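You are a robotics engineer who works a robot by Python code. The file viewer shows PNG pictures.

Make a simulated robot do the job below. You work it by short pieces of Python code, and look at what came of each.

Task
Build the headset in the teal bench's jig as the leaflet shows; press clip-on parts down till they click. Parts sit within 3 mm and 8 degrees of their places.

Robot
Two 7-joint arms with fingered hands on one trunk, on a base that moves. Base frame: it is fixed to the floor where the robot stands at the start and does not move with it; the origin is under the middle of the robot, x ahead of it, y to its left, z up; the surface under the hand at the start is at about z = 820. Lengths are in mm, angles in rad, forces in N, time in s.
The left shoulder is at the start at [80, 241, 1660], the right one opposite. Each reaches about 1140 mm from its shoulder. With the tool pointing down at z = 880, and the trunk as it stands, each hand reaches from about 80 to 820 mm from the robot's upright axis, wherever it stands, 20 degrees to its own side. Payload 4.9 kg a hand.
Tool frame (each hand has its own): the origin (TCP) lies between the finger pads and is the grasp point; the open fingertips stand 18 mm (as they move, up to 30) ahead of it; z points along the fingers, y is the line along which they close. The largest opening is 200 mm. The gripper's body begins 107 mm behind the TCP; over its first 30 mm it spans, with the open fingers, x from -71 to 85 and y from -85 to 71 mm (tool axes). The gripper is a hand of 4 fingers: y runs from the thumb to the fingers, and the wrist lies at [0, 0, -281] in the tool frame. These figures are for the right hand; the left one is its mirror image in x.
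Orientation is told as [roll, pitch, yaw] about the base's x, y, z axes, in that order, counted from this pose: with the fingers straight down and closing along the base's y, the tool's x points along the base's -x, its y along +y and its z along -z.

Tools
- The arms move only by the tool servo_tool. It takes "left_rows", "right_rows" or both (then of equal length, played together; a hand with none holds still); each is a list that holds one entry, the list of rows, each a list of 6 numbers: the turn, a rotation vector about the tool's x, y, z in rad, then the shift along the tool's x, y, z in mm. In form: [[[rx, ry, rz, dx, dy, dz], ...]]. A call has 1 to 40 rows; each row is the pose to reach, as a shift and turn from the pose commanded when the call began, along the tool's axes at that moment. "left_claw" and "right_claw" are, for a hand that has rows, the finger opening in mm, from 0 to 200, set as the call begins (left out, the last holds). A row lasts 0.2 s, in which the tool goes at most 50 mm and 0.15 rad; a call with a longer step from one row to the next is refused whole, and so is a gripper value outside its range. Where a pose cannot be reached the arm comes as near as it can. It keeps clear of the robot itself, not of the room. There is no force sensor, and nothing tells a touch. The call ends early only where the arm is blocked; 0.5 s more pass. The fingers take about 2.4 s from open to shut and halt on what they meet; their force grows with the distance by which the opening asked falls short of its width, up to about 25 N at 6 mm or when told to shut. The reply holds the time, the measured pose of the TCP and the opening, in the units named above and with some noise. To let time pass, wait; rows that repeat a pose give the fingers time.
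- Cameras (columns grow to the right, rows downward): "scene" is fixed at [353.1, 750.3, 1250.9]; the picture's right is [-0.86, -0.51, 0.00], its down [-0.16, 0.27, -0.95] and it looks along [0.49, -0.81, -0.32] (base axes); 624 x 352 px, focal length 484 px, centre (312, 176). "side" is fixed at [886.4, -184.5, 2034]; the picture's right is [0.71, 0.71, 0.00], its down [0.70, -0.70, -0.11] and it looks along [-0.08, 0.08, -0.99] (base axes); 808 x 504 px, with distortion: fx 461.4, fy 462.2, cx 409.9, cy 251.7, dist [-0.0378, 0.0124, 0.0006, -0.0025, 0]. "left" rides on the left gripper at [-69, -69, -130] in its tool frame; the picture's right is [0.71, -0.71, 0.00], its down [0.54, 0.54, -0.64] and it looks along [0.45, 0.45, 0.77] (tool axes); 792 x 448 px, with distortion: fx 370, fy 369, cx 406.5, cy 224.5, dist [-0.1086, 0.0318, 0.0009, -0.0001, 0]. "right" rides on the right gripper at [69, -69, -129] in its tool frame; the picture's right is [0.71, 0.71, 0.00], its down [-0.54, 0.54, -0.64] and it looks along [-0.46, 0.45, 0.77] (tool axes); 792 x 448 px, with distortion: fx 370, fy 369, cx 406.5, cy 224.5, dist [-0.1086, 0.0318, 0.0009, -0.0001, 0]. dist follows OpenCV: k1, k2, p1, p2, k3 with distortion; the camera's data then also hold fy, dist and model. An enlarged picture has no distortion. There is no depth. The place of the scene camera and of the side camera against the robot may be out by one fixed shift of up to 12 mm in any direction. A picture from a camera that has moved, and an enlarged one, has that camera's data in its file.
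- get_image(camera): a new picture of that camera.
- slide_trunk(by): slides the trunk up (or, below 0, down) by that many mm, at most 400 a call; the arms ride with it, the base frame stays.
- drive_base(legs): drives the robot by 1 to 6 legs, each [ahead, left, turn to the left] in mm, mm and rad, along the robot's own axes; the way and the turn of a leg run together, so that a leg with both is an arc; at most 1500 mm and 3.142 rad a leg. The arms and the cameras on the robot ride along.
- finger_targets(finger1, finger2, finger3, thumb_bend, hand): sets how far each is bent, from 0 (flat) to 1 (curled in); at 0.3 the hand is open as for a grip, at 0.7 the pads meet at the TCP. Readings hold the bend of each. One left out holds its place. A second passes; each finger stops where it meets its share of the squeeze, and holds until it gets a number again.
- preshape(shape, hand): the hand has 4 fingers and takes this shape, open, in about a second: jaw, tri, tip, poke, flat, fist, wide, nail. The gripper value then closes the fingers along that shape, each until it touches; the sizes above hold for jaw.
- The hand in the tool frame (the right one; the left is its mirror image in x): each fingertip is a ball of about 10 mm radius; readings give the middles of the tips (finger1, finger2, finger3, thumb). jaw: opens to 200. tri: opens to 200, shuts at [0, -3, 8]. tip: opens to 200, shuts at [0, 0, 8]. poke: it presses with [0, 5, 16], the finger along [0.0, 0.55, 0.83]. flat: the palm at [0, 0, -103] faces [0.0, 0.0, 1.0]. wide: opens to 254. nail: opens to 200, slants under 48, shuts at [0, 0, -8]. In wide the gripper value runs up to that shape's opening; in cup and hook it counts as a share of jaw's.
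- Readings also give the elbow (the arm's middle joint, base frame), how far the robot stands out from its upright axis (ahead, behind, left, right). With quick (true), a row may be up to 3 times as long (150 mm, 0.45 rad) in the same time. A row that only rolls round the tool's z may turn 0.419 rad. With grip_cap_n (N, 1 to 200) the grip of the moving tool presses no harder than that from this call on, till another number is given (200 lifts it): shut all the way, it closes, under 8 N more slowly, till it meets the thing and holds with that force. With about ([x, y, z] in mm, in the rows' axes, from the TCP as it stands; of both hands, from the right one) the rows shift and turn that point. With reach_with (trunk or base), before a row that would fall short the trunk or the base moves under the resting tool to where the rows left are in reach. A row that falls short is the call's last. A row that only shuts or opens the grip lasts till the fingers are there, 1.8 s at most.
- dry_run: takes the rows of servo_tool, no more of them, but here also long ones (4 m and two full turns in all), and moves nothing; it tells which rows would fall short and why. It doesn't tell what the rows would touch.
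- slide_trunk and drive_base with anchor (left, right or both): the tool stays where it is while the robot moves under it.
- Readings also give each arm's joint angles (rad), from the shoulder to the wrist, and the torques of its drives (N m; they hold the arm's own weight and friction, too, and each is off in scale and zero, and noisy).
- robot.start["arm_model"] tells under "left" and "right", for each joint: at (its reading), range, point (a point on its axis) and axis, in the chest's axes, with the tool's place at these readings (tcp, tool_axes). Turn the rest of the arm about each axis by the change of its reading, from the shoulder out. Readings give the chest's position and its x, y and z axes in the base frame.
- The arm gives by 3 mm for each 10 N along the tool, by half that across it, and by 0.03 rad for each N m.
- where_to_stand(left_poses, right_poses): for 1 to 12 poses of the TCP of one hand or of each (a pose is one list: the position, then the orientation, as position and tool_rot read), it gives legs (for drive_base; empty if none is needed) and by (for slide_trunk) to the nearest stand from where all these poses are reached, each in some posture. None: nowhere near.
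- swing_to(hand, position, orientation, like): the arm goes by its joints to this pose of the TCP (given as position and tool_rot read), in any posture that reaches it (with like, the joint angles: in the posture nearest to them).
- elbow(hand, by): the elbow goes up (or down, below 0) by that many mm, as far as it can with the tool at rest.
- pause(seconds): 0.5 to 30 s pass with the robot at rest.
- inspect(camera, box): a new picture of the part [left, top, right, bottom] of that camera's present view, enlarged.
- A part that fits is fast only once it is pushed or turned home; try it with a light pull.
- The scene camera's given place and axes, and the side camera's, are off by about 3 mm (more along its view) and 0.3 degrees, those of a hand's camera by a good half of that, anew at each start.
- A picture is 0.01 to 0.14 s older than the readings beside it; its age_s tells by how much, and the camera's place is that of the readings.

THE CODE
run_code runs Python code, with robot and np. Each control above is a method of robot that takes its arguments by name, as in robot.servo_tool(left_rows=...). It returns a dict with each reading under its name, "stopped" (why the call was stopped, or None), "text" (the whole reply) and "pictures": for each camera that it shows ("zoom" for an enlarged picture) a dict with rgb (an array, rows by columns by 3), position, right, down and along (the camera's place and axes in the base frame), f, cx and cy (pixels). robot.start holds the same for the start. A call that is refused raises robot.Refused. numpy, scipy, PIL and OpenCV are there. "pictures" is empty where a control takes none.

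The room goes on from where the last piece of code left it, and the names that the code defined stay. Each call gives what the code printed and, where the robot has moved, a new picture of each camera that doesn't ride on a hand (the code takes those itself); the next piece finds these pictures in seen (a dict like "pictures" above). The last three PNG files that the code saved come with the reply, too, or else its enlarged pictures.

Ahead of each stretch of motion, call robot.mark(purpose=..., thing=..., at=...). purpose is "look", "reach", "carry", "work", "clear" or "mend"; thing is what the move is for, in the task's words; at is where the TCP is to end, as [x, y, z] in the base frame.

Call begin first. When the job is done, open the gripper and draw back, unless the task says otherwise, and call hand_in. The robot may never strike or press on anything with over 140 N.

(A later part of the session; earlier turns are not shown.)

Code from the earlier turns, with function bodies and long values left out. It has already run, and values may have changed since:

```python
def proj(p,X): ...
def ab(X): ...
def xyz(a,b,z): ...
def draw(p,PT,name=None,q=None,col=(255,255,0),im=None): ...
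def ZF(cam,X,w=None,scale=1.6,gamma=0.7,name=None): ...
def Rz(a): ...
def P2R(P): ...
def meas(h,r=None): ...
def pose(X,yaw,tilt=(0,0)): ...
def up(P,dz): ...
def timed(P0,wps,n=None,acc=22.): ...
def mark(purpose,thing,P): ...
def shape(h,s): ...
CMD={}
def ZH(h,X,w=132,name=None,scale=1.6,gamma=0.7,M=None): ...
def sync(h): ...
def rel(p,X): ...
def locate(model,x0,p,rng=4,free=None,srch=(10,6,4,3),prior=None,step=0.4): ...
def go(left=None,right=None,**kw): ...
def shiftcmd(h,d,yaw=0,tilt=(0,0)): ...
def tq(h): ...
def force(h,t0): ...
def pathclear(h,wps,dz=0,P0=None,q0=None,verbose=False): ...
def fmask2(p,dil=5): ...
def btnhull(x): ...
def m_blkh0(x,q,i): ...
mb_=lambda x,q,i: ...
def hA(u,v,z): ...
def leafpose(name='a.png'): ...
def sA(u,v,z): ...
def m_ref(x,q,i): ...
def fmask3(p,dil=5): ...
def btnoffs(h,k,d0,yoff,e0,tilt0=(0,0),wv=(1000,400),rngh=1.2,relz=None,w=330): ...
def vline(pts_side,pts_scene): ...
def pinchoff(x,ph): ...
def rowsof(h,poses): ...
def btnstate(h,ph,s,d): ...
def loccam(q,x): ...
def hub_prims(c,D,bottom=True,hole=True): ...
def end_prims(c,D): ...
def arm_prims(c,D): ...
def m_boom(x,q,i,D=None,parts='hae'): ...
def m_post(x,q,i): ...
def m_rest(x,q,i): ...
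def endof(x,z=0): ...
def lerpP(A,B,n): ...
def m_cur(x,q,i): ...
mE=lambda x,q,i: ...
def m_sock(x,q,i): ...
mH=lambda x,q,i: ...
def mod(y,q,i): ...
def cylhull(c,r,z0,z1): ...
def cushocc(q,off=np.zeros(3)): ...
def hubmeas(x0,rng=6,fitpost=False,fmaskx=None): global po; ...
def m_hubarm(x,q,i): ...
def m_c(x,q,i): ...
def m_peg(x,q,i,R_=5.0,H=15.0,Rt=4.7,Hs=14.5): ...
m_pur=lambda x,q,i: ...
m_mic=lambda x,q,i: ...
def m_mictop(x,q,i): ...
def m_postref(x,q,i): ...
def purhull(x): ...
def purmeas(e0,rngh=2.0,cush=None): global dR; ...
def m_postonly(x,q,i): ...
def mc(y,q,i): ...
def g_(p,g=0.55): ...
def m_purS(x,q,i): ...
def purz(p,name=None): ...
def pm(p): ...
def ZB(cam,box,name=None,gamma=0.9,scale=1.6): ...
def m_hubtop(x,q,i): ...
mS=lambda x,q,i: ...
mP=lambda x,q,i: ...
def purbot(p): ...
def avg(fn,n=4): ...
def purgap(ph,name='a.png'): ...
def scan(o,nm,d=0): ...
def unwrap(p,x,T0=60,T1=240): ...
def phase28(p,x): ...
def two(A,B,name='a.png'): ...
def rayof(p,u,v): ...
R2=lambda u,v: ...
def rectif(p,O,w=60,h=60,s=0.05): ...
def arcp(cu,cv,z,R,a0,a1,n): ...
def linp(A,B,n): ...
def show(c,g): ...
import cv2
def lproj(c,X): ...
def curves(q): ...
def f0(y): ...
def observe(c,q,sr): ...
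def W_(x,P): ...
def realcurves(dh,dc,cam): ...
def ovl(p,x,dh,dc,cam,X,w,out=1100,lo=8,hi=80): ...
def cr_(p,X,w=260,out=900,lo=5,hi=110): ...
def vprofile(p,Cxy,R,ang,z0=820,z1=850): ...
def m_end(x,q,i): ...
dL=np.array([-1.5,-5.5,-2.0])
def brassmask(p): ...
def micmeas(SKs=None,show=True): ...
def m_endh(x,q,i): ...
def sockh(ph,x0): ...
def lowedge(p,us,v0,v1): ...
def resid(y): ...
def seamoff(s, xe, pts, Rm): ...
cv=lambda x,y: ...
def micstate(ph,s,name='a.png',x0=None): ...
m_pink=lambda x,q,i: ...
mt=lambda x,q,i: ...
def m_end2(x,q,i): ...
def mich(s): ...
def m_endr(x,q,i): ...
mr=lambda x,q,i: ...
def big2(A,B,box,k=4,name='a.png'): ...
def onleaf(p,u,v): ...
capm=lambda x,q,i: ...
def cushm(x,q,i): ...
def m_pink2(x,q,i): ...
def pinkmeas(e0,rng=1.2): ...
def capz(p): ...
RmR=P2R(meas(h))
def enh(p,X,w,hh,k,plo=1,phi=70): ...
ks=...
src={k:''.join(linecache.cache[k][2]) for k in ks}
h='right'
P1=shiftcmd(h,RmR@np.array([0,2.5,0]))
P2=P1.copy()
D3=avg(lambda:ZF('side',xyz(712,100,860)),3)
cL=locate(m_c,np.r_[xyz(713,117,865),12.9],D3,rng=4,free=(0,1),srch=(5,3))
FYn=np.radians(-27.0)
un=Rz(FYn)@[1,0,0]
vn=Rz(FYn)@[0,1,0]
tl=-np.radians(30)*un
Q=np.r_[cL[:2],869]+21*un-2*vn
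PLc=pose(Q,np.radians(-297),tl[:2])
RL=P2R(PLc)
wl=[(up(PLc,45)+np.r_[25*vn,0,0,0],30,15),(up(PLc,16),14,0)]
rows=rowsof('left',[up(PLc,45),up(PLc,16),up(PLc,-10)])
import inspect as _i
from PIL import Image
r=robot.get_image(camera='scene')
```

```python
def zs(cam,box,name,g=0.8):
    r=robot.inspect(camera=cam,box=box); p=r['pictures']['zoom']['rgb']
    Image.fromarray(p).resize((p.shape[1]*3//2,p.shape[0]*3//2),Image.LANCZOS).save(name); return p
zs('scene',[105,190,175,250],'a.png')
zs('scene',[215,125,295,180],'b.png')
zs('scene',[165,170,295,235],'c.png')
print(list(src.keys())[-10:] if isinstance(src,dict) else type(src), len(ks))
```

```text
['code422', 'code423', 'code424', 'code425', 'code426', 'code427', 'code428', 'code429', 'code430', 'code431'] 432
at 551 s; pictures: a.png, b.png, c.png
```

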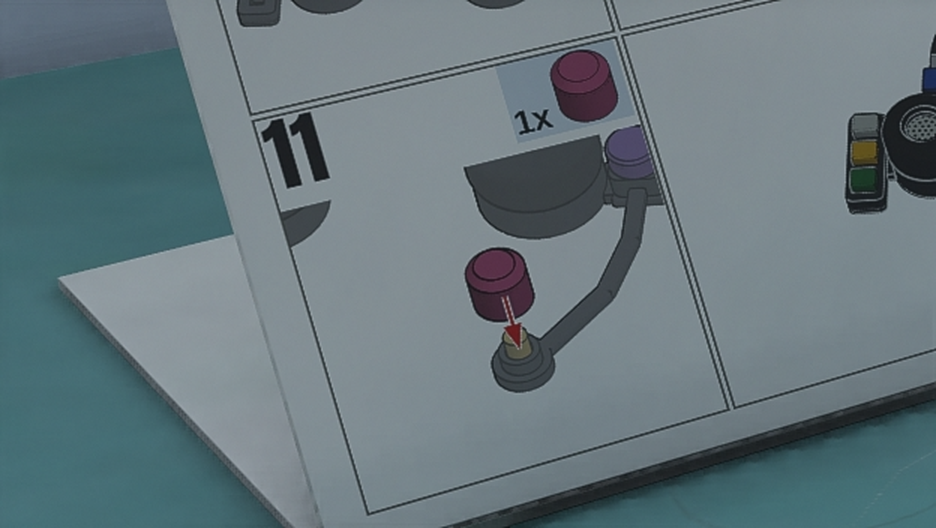

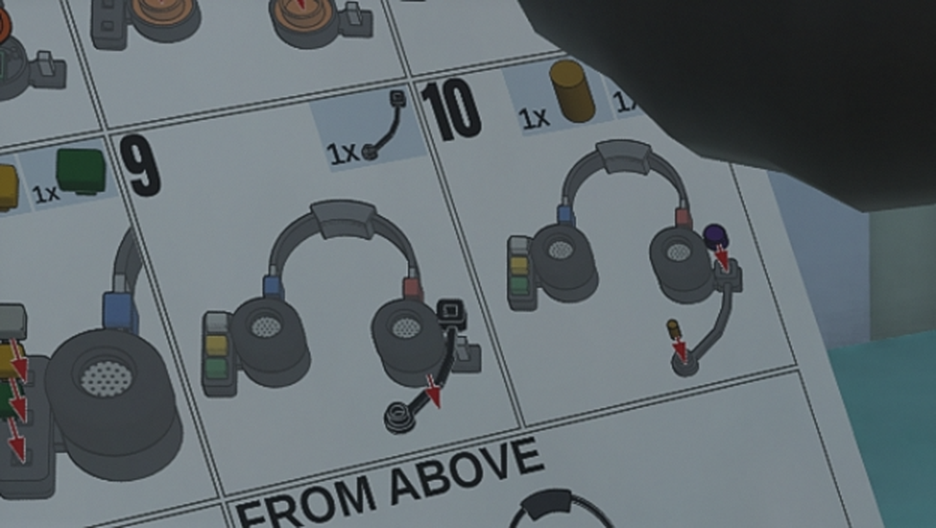

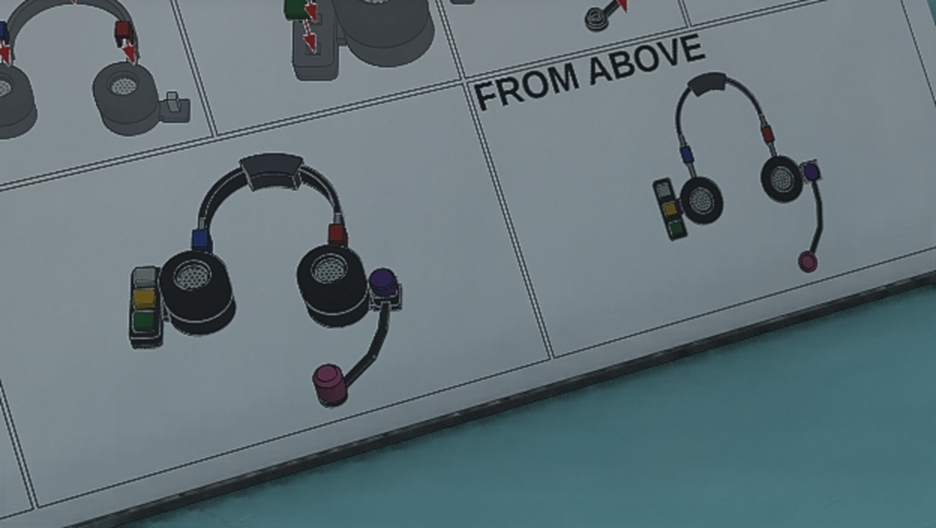

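```python
import linecache
ks=sorted([k for k in linecache.cache if str(k).startswith('code')],key=lambda k:int(str(k)[4:]) if str(k)[4:].isdigit() else 0)
src={k:''.join(linecache.cache[k][2]) for k in ks}
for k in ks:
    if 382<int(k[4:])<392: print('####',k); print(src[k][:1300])
print(CMD['right'],meas('right'),ab(CMD['right'][:3]),ab(meas('right')[:3]))
```

```text
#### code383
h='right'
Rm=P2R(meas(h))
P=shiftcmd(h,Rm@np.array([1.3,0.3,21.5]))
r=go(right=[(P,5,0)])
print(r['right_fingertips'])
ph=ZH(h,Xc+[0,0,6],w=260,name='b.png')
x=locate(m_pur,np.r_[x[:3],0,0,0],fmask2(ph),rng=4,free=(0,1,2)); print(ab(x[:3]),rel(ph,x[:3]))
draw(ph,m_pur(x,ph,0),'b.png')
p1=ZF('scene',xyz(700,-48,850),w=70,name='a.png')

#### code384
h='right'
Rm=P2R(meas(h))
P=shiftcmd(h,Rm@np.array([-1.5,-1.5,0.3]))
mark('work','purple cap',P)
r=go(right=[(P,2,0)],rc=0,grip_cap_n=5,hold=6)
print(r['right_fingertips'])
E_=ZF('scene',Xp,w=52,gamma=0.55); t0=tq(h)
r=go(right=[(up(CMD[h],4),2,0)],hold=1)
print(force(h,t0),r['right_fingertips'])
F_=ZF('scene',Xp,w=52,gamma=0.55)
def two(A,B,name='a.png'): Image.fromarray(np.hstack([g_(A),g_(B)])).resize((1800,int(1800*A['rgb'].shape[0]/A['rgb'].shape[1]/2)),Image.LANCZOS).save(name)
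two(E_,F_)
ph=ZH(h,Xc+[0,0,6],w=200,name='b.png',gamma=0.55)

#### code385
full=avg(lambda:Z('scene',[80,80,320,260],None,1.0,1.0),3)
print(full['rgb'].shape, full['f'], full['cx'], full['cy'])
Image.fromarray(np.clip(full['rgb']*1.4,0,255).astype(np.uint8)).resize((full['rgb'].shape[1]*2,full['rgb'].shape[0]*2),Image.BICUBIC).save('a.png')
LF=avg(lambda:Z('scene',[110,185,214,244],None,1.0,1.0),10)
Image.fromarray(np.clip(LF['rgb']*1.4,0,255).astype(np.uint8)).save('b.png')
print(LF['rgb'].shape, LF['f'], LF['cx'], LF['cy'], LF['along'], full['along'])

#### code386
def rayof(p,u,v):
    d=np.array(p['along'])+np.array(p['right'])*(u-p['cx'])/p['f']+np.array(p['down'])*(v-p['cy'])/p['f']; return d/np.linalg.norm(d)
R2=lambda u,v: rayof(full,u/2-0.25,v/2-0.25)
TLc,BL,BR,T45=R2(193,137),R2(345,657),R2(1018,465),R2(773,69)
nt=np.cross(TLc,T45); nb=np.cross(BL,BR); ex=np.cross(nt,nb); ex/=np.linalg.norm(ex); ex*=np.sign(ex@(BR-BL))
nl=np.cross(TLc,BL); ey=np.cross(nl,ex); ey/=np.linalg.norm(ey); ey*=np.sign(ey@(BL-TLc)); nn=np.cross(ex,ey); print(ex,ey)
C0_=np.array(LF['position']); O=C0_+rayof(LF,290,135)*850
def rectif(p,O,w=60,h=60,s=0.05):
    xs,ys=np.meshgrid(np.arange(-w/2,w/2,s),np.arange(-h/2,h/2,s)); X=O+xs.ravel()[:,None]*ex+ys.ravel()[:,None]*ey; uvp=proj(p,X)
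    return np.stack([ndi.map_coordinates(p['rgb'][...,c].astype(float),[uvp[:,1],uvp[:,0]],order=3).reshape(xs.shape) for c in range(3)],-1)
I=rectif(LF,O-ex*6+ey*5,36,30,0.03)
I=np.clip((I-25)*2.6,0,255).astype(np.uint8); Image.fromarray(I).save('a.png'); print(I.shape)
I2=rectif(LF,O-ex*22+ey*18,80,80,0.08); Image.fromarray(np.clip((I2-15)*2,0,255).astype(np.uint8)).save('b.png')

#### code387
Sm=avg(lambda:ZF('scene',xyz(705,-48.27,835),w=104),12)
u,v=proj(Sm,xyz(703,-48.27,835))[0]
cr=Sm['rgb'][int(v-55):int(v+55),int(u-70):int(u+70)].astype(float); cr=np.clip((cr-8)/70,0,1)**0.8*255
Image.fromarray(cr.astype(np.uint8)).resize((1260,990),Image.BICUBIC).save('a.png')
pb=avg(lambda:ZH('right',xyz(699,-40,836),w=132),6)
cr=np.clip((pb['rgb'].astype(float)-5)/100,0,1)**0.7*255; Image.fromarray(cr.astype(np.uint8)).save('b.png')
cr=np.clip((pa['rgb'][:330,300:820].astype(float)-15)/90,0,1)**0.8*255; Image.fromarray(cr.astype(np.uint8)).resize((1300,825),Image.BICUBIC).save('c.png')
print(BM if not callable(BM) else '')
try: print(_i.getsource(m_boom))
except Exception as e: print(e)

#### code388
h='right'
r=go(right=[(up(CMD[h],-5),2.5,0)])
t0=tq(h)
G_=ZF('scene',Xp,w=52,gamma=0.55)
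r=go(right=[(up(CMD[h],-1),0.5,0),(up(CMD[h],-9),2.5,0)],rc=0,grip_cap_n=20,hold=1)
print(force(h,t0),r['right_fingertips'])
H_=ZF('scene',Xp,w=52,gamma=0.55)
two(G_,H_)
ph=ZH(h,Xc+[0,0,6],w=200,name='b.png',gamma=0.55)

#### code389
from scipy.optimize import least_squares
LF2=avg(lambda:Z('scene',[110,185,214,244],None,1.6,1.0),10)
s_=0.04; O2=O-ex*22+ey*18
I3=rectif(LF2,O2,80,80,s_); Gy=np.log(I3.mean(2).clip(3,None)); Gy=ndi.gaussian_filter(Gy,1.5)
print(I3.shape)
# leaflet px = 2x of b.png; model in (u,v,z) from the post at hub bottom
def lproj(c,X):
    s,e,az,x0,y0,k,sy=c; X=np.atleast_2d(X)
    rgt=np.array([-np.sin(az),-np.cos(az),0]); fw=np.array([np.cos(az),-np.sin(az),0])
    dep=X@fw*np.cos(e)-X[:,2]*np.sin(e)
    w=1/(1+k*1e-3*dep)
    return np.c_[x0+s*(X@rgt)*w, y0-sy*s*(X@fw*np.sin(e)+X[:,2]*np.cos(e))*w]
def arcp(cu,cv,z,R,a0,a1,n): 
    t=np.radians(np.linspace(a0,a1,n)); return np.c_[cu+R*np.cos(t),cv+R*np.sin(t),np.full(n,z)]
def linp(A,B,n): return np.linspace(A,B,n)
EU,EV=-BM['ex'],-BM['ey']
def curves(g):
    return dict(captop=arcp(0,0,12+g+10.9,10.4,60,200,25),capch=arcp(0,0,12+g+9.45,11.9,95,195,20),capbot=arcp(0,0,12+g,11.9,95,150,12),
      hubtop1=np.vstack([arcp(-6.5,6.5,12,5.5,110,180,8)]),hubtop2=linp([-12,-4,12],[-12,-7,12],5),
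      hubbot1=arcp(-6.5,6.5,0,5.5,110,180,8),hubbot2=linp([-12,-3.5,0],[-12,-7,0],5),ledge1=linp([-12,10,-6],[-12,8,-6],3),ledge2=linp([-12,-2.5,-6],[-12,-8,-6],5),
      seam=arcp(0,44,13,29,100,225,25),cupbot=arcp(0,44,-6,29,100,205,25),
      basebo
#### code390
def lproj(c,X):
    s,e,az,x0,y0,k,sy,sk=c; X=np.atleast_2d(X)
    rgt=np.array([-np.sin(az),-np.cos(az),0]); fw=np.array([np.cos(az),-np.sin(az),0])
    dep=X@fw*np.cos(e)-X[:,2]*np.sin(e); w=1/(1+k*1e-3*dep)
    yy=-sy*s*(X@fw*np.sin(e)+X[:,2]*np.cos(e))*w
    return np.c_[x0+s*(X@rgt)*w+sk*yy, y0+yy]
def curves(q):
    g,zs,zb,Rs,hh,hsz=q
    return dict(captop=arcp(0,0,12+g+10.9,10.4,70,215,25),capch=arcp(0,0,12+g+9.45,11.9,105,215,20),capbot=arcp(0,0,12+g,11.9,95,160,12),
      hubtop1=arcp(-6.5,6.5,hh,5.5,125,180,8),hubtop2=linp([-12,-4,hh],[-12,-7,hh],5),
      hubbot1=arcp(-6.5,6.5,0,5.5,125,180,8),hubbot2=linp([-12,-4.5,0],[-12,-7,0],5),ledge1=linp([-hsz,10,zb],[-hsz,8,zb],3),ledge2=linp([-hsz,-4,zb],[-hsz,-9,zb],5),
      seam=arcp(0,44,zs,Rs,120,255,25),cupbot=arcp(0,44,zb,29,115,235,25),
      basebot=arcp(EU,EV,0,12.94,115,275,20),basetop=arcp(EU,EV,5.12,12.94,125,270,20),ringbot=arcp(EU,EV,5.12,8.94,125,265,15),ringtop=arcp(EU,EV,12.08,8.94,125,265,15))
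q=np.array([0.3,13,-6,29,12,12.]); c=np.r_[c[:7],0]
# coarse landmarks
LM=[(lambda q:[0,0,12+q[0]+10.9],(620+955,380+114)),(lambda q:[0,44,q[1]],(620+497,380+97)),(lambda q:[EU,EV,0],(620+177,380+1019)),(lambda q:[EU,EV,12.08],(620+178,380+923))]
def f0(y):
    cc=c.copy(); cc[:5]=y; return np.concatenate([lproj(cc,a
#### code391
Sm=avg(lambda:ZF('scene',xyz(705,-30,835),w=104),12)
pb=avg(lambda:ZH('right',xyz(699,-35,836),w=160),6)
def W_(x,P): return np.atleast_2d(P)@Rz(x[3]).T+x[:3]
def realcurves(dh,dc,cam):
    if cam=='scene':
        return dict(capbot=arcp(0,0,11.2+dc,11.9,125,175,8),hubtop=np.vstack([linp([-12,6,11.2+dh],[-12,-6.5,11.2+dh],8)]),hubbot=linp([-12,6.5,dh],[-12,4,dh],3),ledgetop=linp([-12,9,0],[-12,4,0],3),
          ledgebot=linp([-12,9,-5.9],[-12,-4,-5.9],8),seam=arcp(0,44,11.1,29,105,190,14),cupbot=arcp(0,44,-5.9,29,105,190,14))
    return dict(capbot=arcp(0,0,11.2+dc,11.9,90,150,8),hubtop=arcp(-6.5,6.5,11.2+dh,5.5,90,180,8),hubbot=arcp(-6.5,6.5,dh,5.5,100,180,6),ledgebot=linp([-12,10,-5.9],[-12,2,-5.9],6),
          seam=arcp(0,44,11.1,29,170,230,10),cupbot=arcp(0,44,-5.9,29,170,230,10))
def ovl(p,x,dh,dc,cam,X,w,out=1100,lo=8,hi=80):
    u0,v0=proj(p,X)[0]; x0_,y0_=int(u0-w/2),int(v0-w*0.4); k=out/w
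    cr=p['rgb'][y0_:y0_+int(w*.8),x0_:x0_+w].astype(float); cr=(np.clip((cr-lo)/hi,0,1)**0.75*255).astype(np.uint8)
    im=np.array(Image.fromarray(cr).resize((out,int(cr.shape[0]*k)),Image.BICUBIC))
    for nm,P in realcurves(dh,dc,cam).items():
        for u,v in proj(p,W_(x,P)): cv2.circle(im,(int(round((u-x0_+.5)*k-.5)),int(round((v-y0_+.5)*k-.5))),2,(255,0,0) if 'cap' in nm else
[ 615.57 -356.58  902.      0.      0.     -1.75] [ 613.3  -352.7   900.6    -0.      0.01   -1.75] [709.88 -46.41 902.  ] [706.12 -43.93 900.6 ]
at 551 s; pictures: none, as the robot has not moved
```

```python
h='right'
Xc=xyz(709,-43.5,847)
Pg=pose(Xc,np.radians(-100)); Pg[:3]-=P2R(Pg)@np.array([1.5,-0.5,1.0])
mark('reach','purple cap',Pg)
shape(h,'nail')
off=CMD[h][:3]-meas(h)[:3]
Ph=Pg.copy(); Ph[:3]+=off; Ph[2]=Pg[2]+24
r=go(right=[(up(Ph,20),3,3),(Ph,5,0)],rc=38,grip_cap_n=200)
print(r['right_fingertips'],ab(meas(h)[:3]))
ph=ZH(h,Xc+[0,0,6],w=260)
x=locate(m_pur,np.r_[Xc,0,0,0],fmask2(ph),rng=5,free=(0,1,2)); print(ab(x[:3]),rel(ph,x[:3]))
draw(ph,m_pur(x,ph,0),'b.png')
p1=ZF('scene',xyz(714.15,20,860),w=150,name='a.png')
```

```text
t551.4 right abz [705.99 -43.89 900.4 ] yaw -100.1 err [-2.37  3.98 -1.6 ] [-2.  6. -2.] w 189.0 q [ 0.01 -0.19 -0.27  2.01 -0.06 -1.83 -0.21] chest z 1565.5
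[[138.9, -0.5, -7.9], [-0.5, 104.7, 8.2], [-137.7, 0.0, -7.6], [-0.2, -108.0, 8.9]] [0.03, 0.32, 0.11, 0.32]
t553.7 right abz [711.35 -45.47 871.3 ] yaw -100.1 err [-1.37  2.74 -0.7 ] [-2.  6. -2.] w 75.7 q [ 0.01 -0.19 -0.26  1.93 -0.05 -1.76 -0.21] chest z 1565.5
   fk-true [-8.49  3.19 -3.28]  read-true [-3.73  1.65 -5.17]
[[146.2, 0.2, -13.6], [-0.4, 39.2, 0.7], [-140.6, 0.4, -7.8], [0.0, -55.4, 7.5]] [711.35 -45.47 871.3 ]
  fit n=69 med=0.59 px inl=0.80
[708.33 -42.43 849.02] [ 3.83 -1.91 22.28]
at 555 s; pictures: scene, side, b.png, a.png
```

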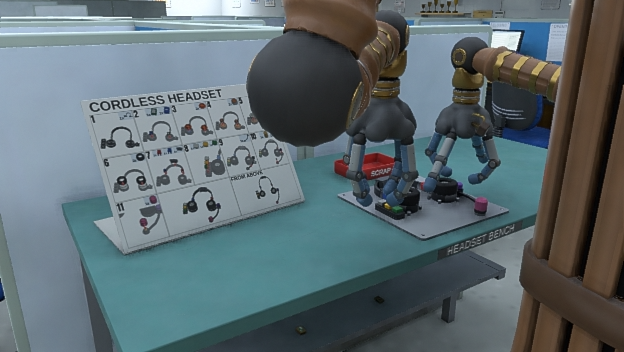

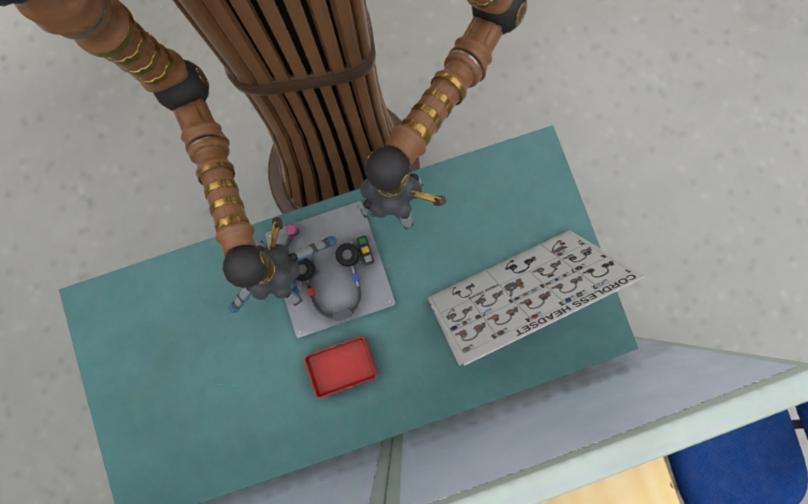

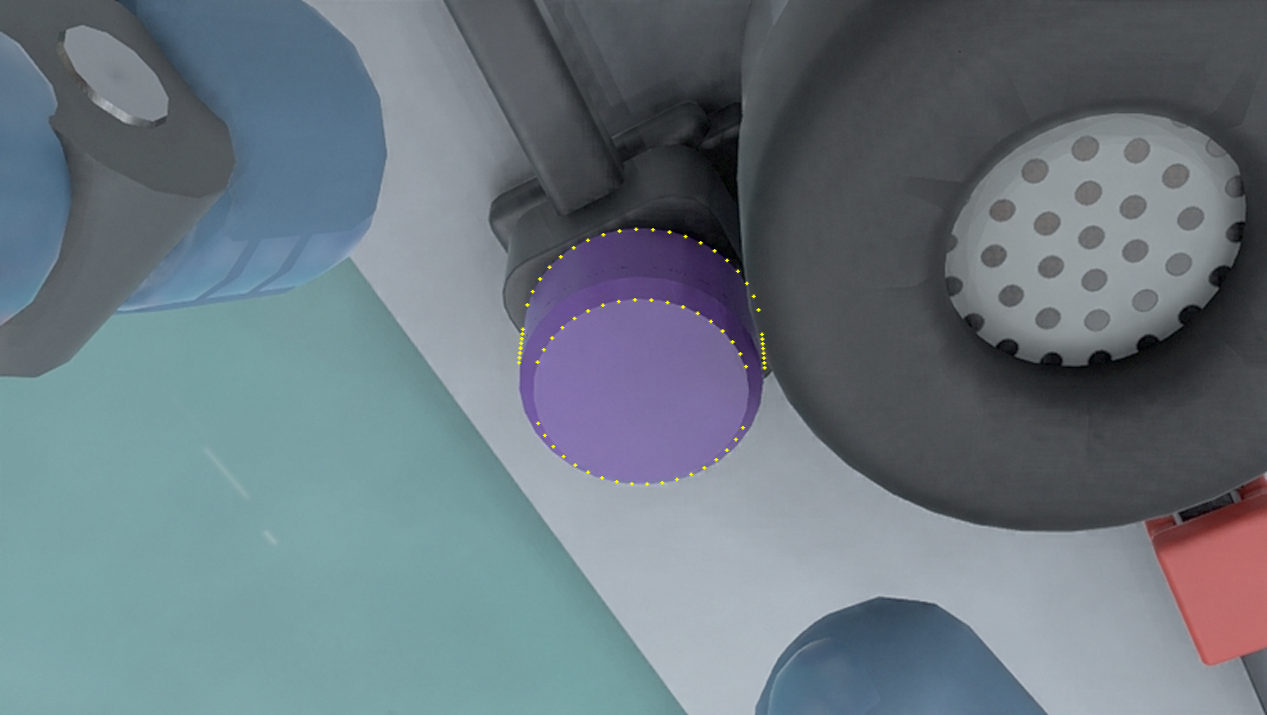

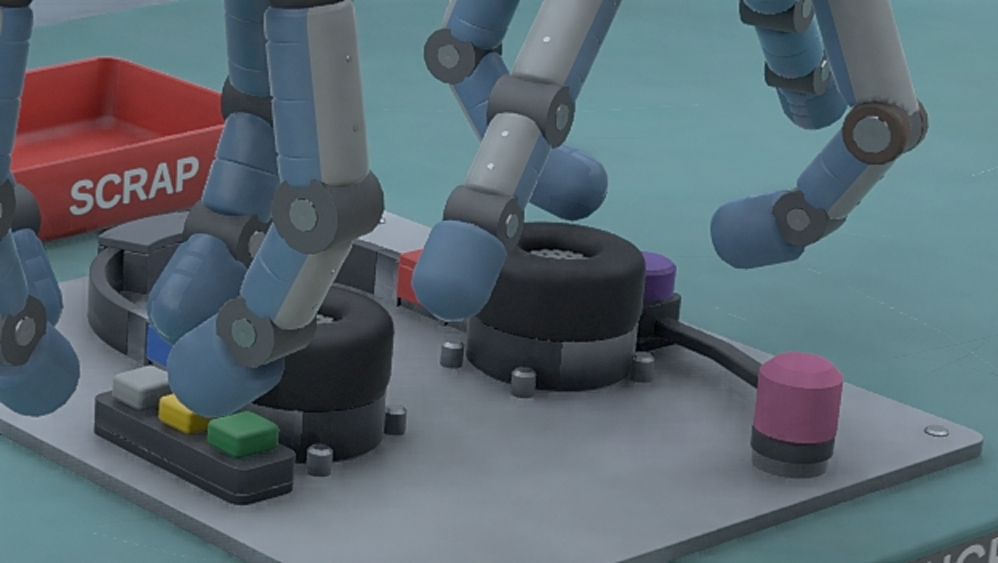

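```python
h='right'
mark('reach','left cushion (hold the frame down)',up(PLc,16))
shape('left','poke')
Rm=P2R(meas(h))
P=shiftcmd(h,Rm@np.array([1.5,-0.5,22.0]))
sync('left')
w1=[(up(PLc,45)+np.r_[25*vn,0,0,0],30,0)]
r=go(right=[(P,5,0)],left=w1)
print(r['right_fingertips'],r['left_fingertips'])
ph=ZH(h,Xc+[0,0,6],w=260)
x=locate(m_pur,np.r_[x[:3],0,0,0],fmask2(ph),rng=4,free=(0,1,2)); print(ab(x[:3]),rel(ph,x[:3]))
draw(ph,m_pur(x,ph,0),'b.png')
p1=ZF('scene',xyz(714.15,60,900),w=200,name='a.png')
p2=ZF('side',xyz(714.15,60,950),w=240,name='c.png')
```

```text
t556.2 left abz [632.84 271.51 925.1 ] yaw -285.0 err [ 0.   0.  -0.4] [3. 1. 0.] w 0.0 q [-1.11 -0.59  0.47  2.29  0.26 -1.75 -2.03] chest z 1565.5
[[-32.3, -0.3, -33.6], [-1.4, 30.6, -34.1], [33.0, -0.2, -37.7], [-0.6, 2.1, 6.7]] [0.75, 0.75, 0.75, 0.83]
t558.7 left abz [730.97 147.25 932.2 ] yaw -297.1 err [-2.1   1.13 -1.73] [-1.  1. -2.] w 0.0 q [-1.09 -0.41  0.69  2.08  0.68 -1.43 -2.5 ] chest z 1564.8
t558.7 right abz [710.86 -43.15 848.9 ] yaw -100.1 err [-0.4   3.52 -1.1 ] [-2.  6. -2.] w 38.5 q [ 0.01 -0.19 -0.26  1.88 -0.05 -1.7  -0.2 ] chest z 1564.8
   fk-true [-2.83 -2.61 -1.49]  read-true [ 1.34 -1.82 -2.32]
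   fk-true [-7.78  2.66 -3.94]  read-true [-3.2   2.78 -5.57]
[[145.4, 0.3, -12.2], [-0.9, 29.0, -8.7], [-145.7, -0.2, -12.6], [0.1, -28.8, -7.5]] [[-35.0, 0.5, -38.2], [-0.3, 33.8, -38.5], [33.6, 0.2, -38.8], [-0.1, 0.4, 7.2]]
  fit n=65 med=0.61 px inl=0.88
[708.31 -41.82 847.04] [ 2.   -2.06  1.87]
at 559 s; pictures: scene, side, b.png, a.png, c.png
```

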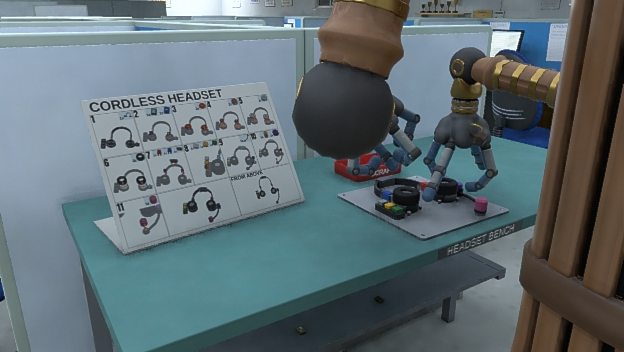

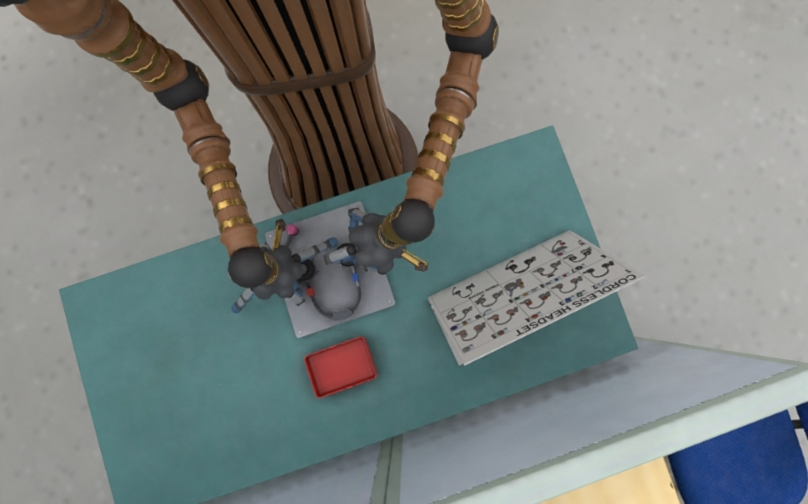

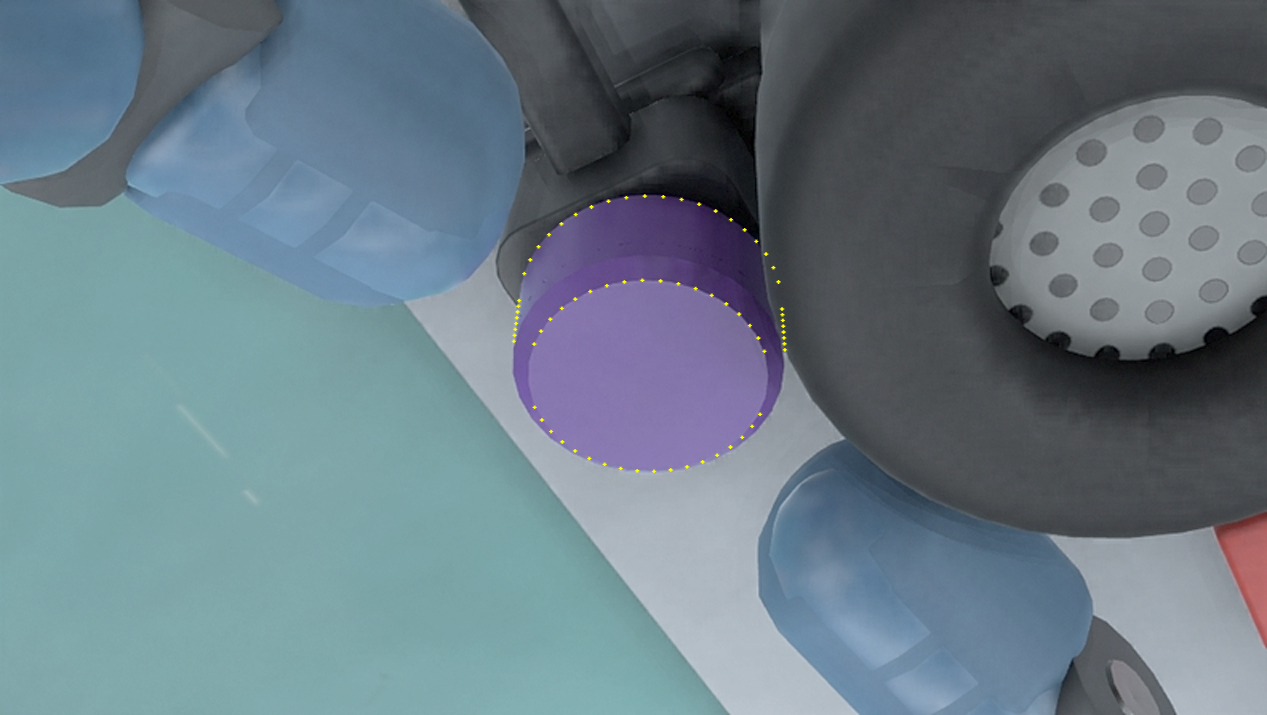

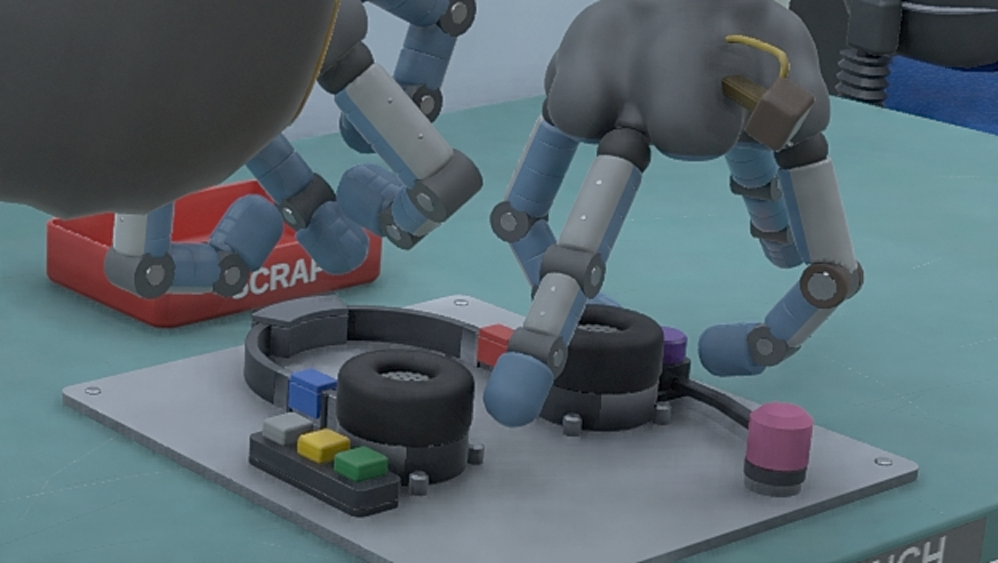

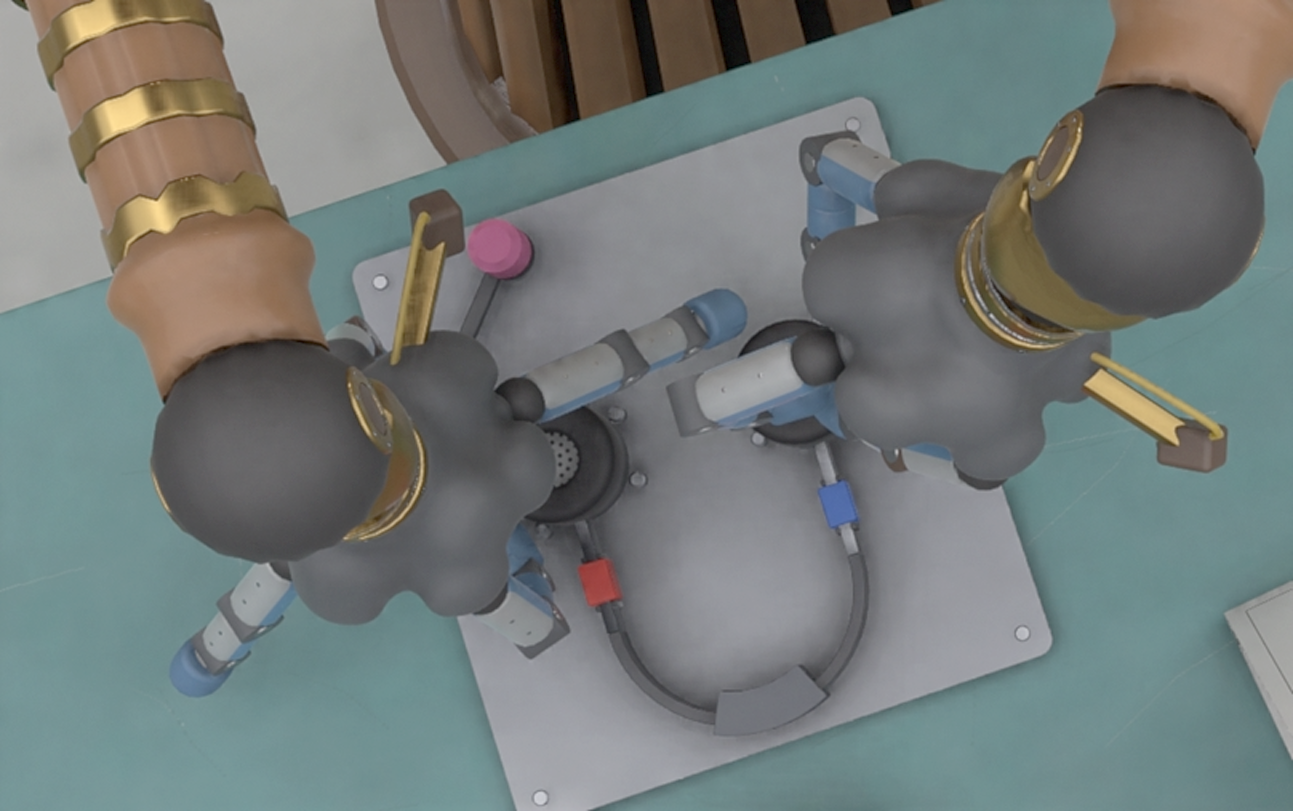

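```python
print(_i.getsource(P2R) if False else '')
dy=np.radians(8)
Q=np.r_[cL[:2],869]+21*un+0*vn
tl2=Rz(dy)@tl
PLc=pose(Q,np.radians(-297)+dy,tl2[:2]); RL=P2R(PLc); print(RL.round(2))
PLc[:3]=Q-dL+[0,0,11]-RL@np.array([0,0.5,7.5])
offL=CMD['left'][:3]-meas('left')[:3]
Pa=up(PLc,14); Pa[:3]+=offL*0.6
print(ab(PLc[:3]),offL)
mark('reach','left cushion (hold the frame down)',PLc)
r=go(left=[(Pa,10,0)])
print(r['stopped'],r['left_fingertips'])
pL=ZH('left',Q-dL,w=260,name='b.png',gamma=0.55)
p1=ZF('scene',xyz(714.15,70,890),w=150,name='a.png')
p2=ZF('side',xyz(714.15,60,920),w=160,name='c.png')
```

```text
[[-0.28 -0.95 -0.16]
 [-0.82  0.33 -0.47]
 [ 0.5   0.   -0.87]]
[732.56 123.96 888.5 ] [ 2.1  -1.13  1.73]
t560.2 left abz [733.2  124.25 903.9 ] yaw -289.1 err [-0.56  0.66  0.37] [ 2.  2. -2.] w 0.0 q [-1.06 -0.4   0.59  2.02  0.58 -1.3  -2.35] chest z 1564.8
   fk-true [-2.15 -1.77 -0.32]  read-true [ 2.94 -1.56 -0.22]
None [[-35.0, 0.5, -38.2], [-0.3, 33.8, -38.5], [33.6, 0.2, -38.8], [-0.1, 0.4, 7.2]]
at 560 s; pictures: scene, side, b.png, a.png, c.png
```

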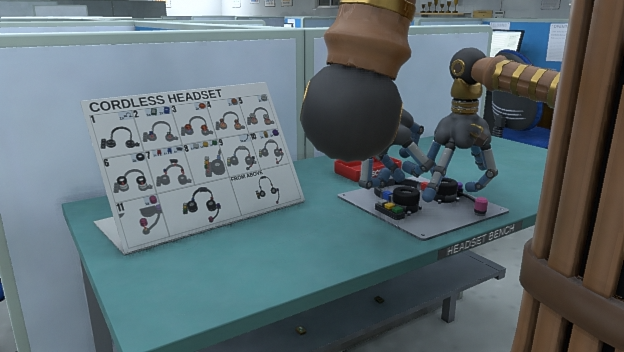

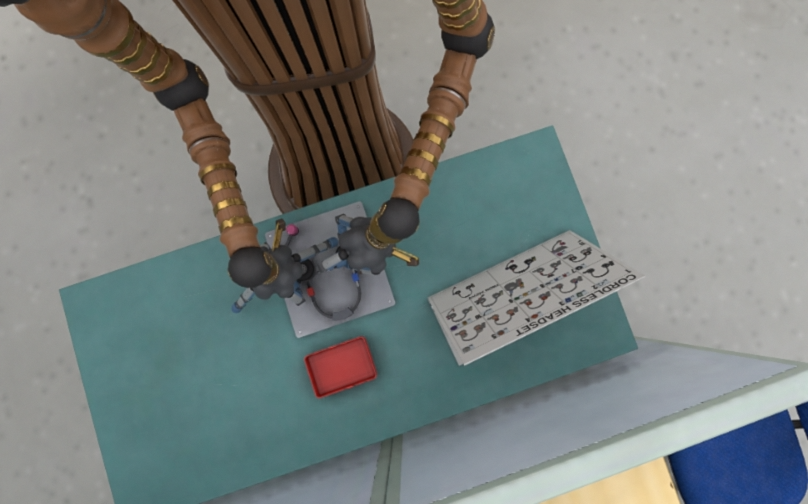

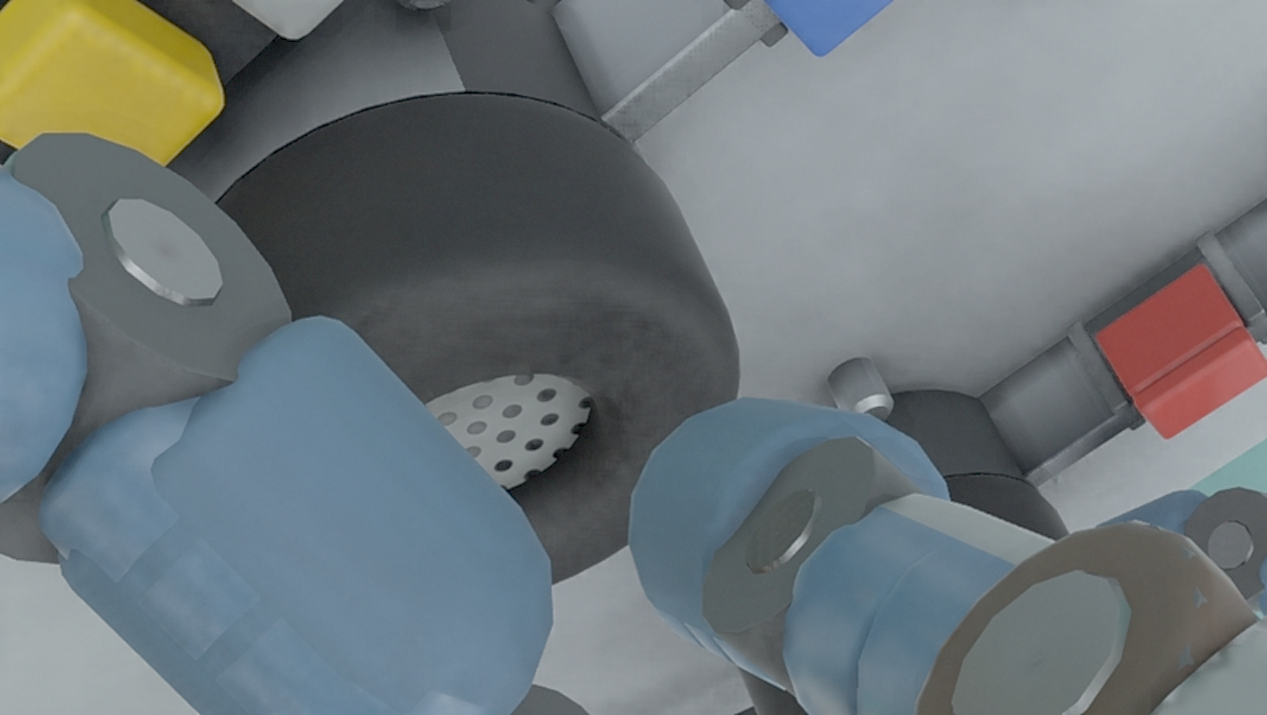

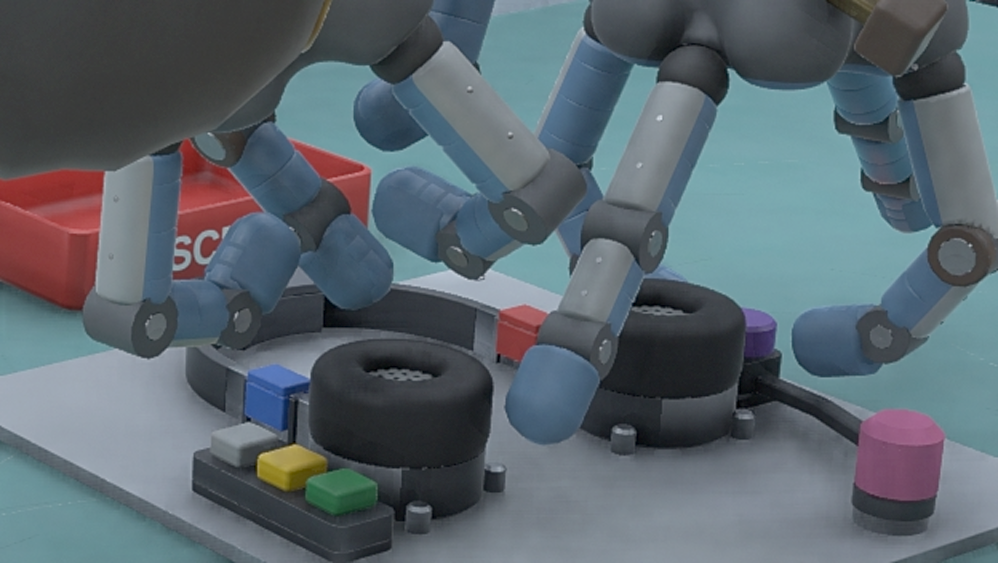

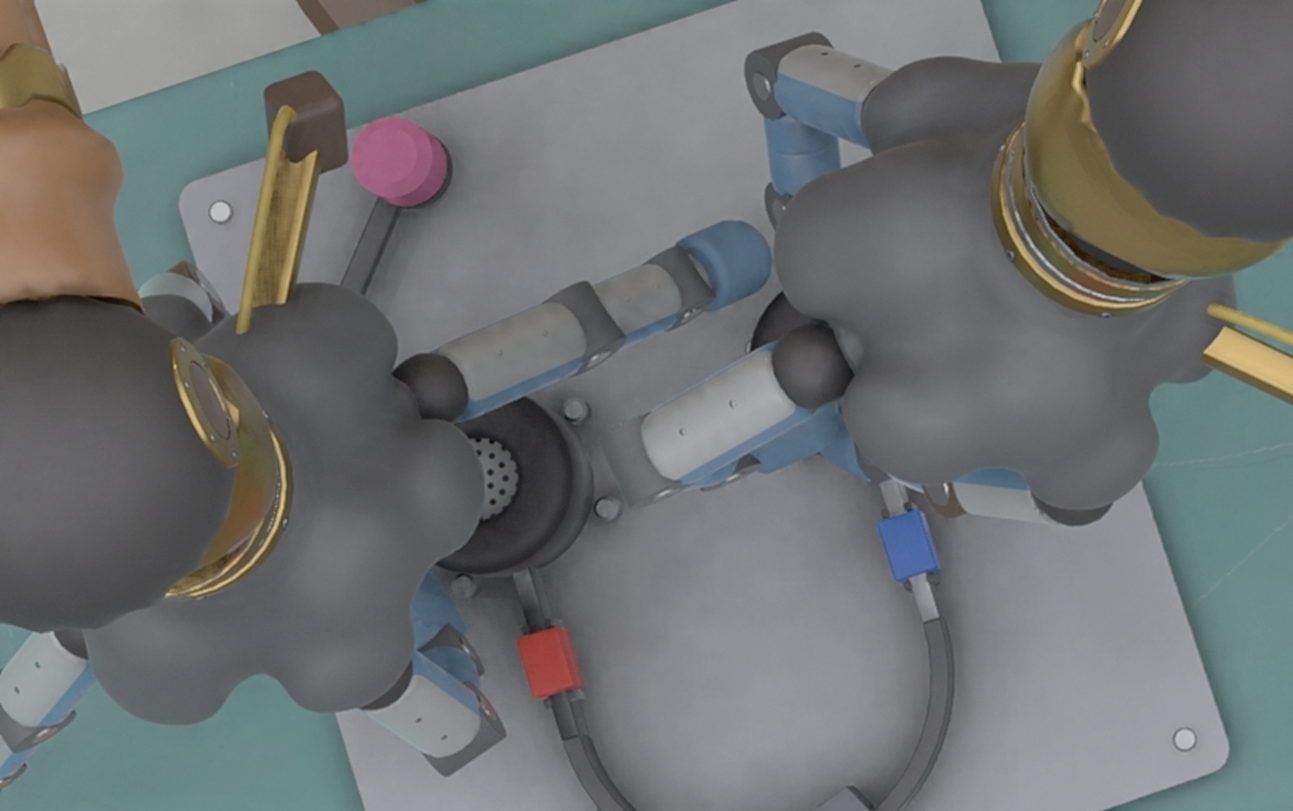

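```python
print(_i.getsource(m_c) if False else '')
for k in ks:
    if 'def m_c(' in src[k] and int(k[4:])<439: i_=src[k].index('def m_c('); print(src[k][i_:i_+400]); break
def circ3(C,R,z,n=60): 
    t=np.linspace(0,2*np.pi,n); return np.c_[C[0]+R*np.cos(t),C[1]+R*np.sin(t),np.full(n,z)]
Ch=np.r_[cL[:2],0]-dL
im=g_(pL,0.55).copy()
for R_,z_,col in ((30,844,(255,255,0)),(30,862,(255,0,0)),(21.5,869,(0,255,0)),(13,863,(0,255,255))):
    for u,v in proj(pL,circ3(Ch,R_,z_-dL[2])): cv2.circle(im,(int(u),int(v)),2,col,-1)
M=pL['M']; T=M[:3]+P2R(M)@np.array([0,0.4,7.2])
for z_ in np.arange(869-dL[2],T[2],3):
    u,v=proj(pL,np.r_[T[:2],z_])[0]; cv2.circle(im,(int(u),int(v)),4,(255,0,255),-1)
Image.fromarray(im).save('b.png'); print(ab(T),ab(Ch))
im=g_(p1,0.55).copy()
for R_,z_,col in ((30,844,(255,255,0)),(21.5,869,(0,255,0))):
    for u,v in proj(p1,circ3(cL,R_,z_)): cv2.circle(im,(int(u),int(v)),1,col,-1)
Tw=T+dL
for z_ in np.arange(869,Tw[2],3):
    u,v=proj(p1,np.r_[Tw[:2],z_])[0]; cv2.circle(im,(int(u),int(v)),2,(255,0,255),-1)
Image.fromarray(im).save('a.png')
```

```text
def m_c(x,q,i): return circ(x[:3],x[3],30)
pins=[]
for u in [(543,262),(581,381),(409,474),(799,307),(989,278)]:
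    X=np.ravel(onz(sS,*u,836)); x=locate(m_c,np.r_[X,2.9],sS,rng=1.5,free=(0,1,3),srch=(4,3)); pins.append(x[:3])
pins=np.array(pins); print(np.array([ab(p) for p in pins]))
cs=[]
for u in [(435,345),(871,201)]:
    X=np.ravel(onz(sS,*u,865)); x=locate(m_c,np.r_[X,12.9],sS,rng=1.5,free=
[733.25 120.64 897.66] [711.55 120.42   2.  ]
at 560 s; pictures: b.png, a.png
```

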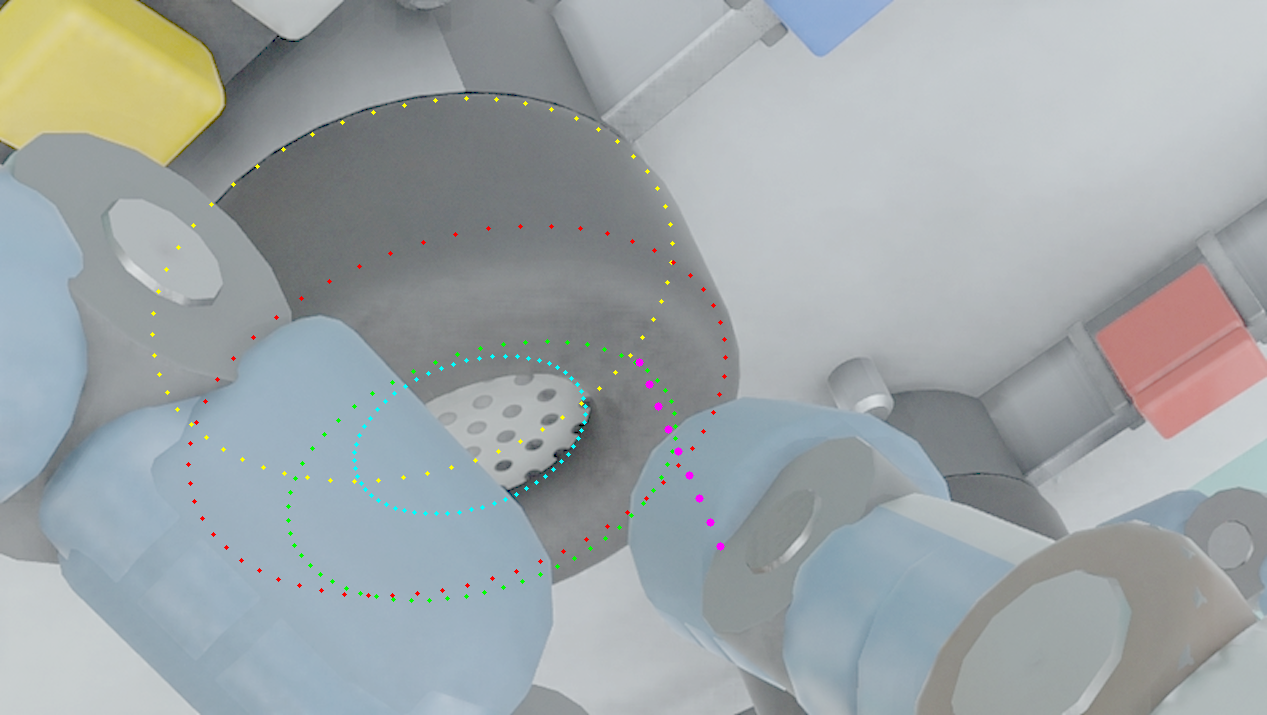

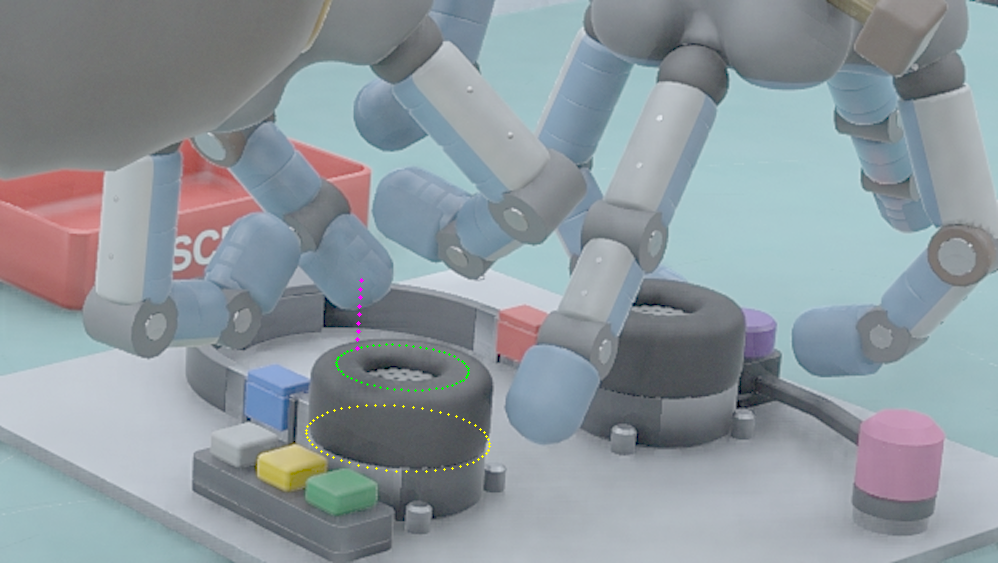

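```python
h='left'
t0L=tq(h); RmL=P2R(meas(h)); yL=RmL[:,1].copy(); yL[2]=0
mark('work','left cushion (hold the frame down)',up(CMD[h],-24))
A0=ZF('scene',xyz(712,40,855),w=120,gamma=0.55)
r=go(left=[(shiftcmd(h,np.array([0,0,-13.0])),7,3),(shiftcmd(h,np.array([0,0,-21.0])-1.2*yL),4,0)],grip_cap_n=200)
print(force(h,t0L),r['left_fingertips'])
A1=ZF('scene',xyz(712,40,855),w=120,gamma=0.55)
two(A0,A1)
pL=ZH('left',Q-dL,w=260,name='b.png',gamma=0.55)
```

```text
t561.5 left abz [735.79 122.85 889.4 ] yaw -289.2 err [ 0.01 -1.35  6.87] [-7.  0. -3.] w 0.0 q [-1.06 -0.4   0.59  1.99  0.59 -1.26 -2.37] chest z 1565.6
   fk-true [-0.34 -1.67  7.18]  read-true [ 4.34 -3.11  6.28]
(np.float64(-18.41939538481128), array([ -3.88,   1.74, -17.62])) [[-35.0, 0.5, -38.2], [-0.3, 33.8, -38.5], [33.6, 0.2, -38.8], [-0.3, 2.9, 6.0]]
at 561 s; pictures: scene, side, a.png, b.png
```

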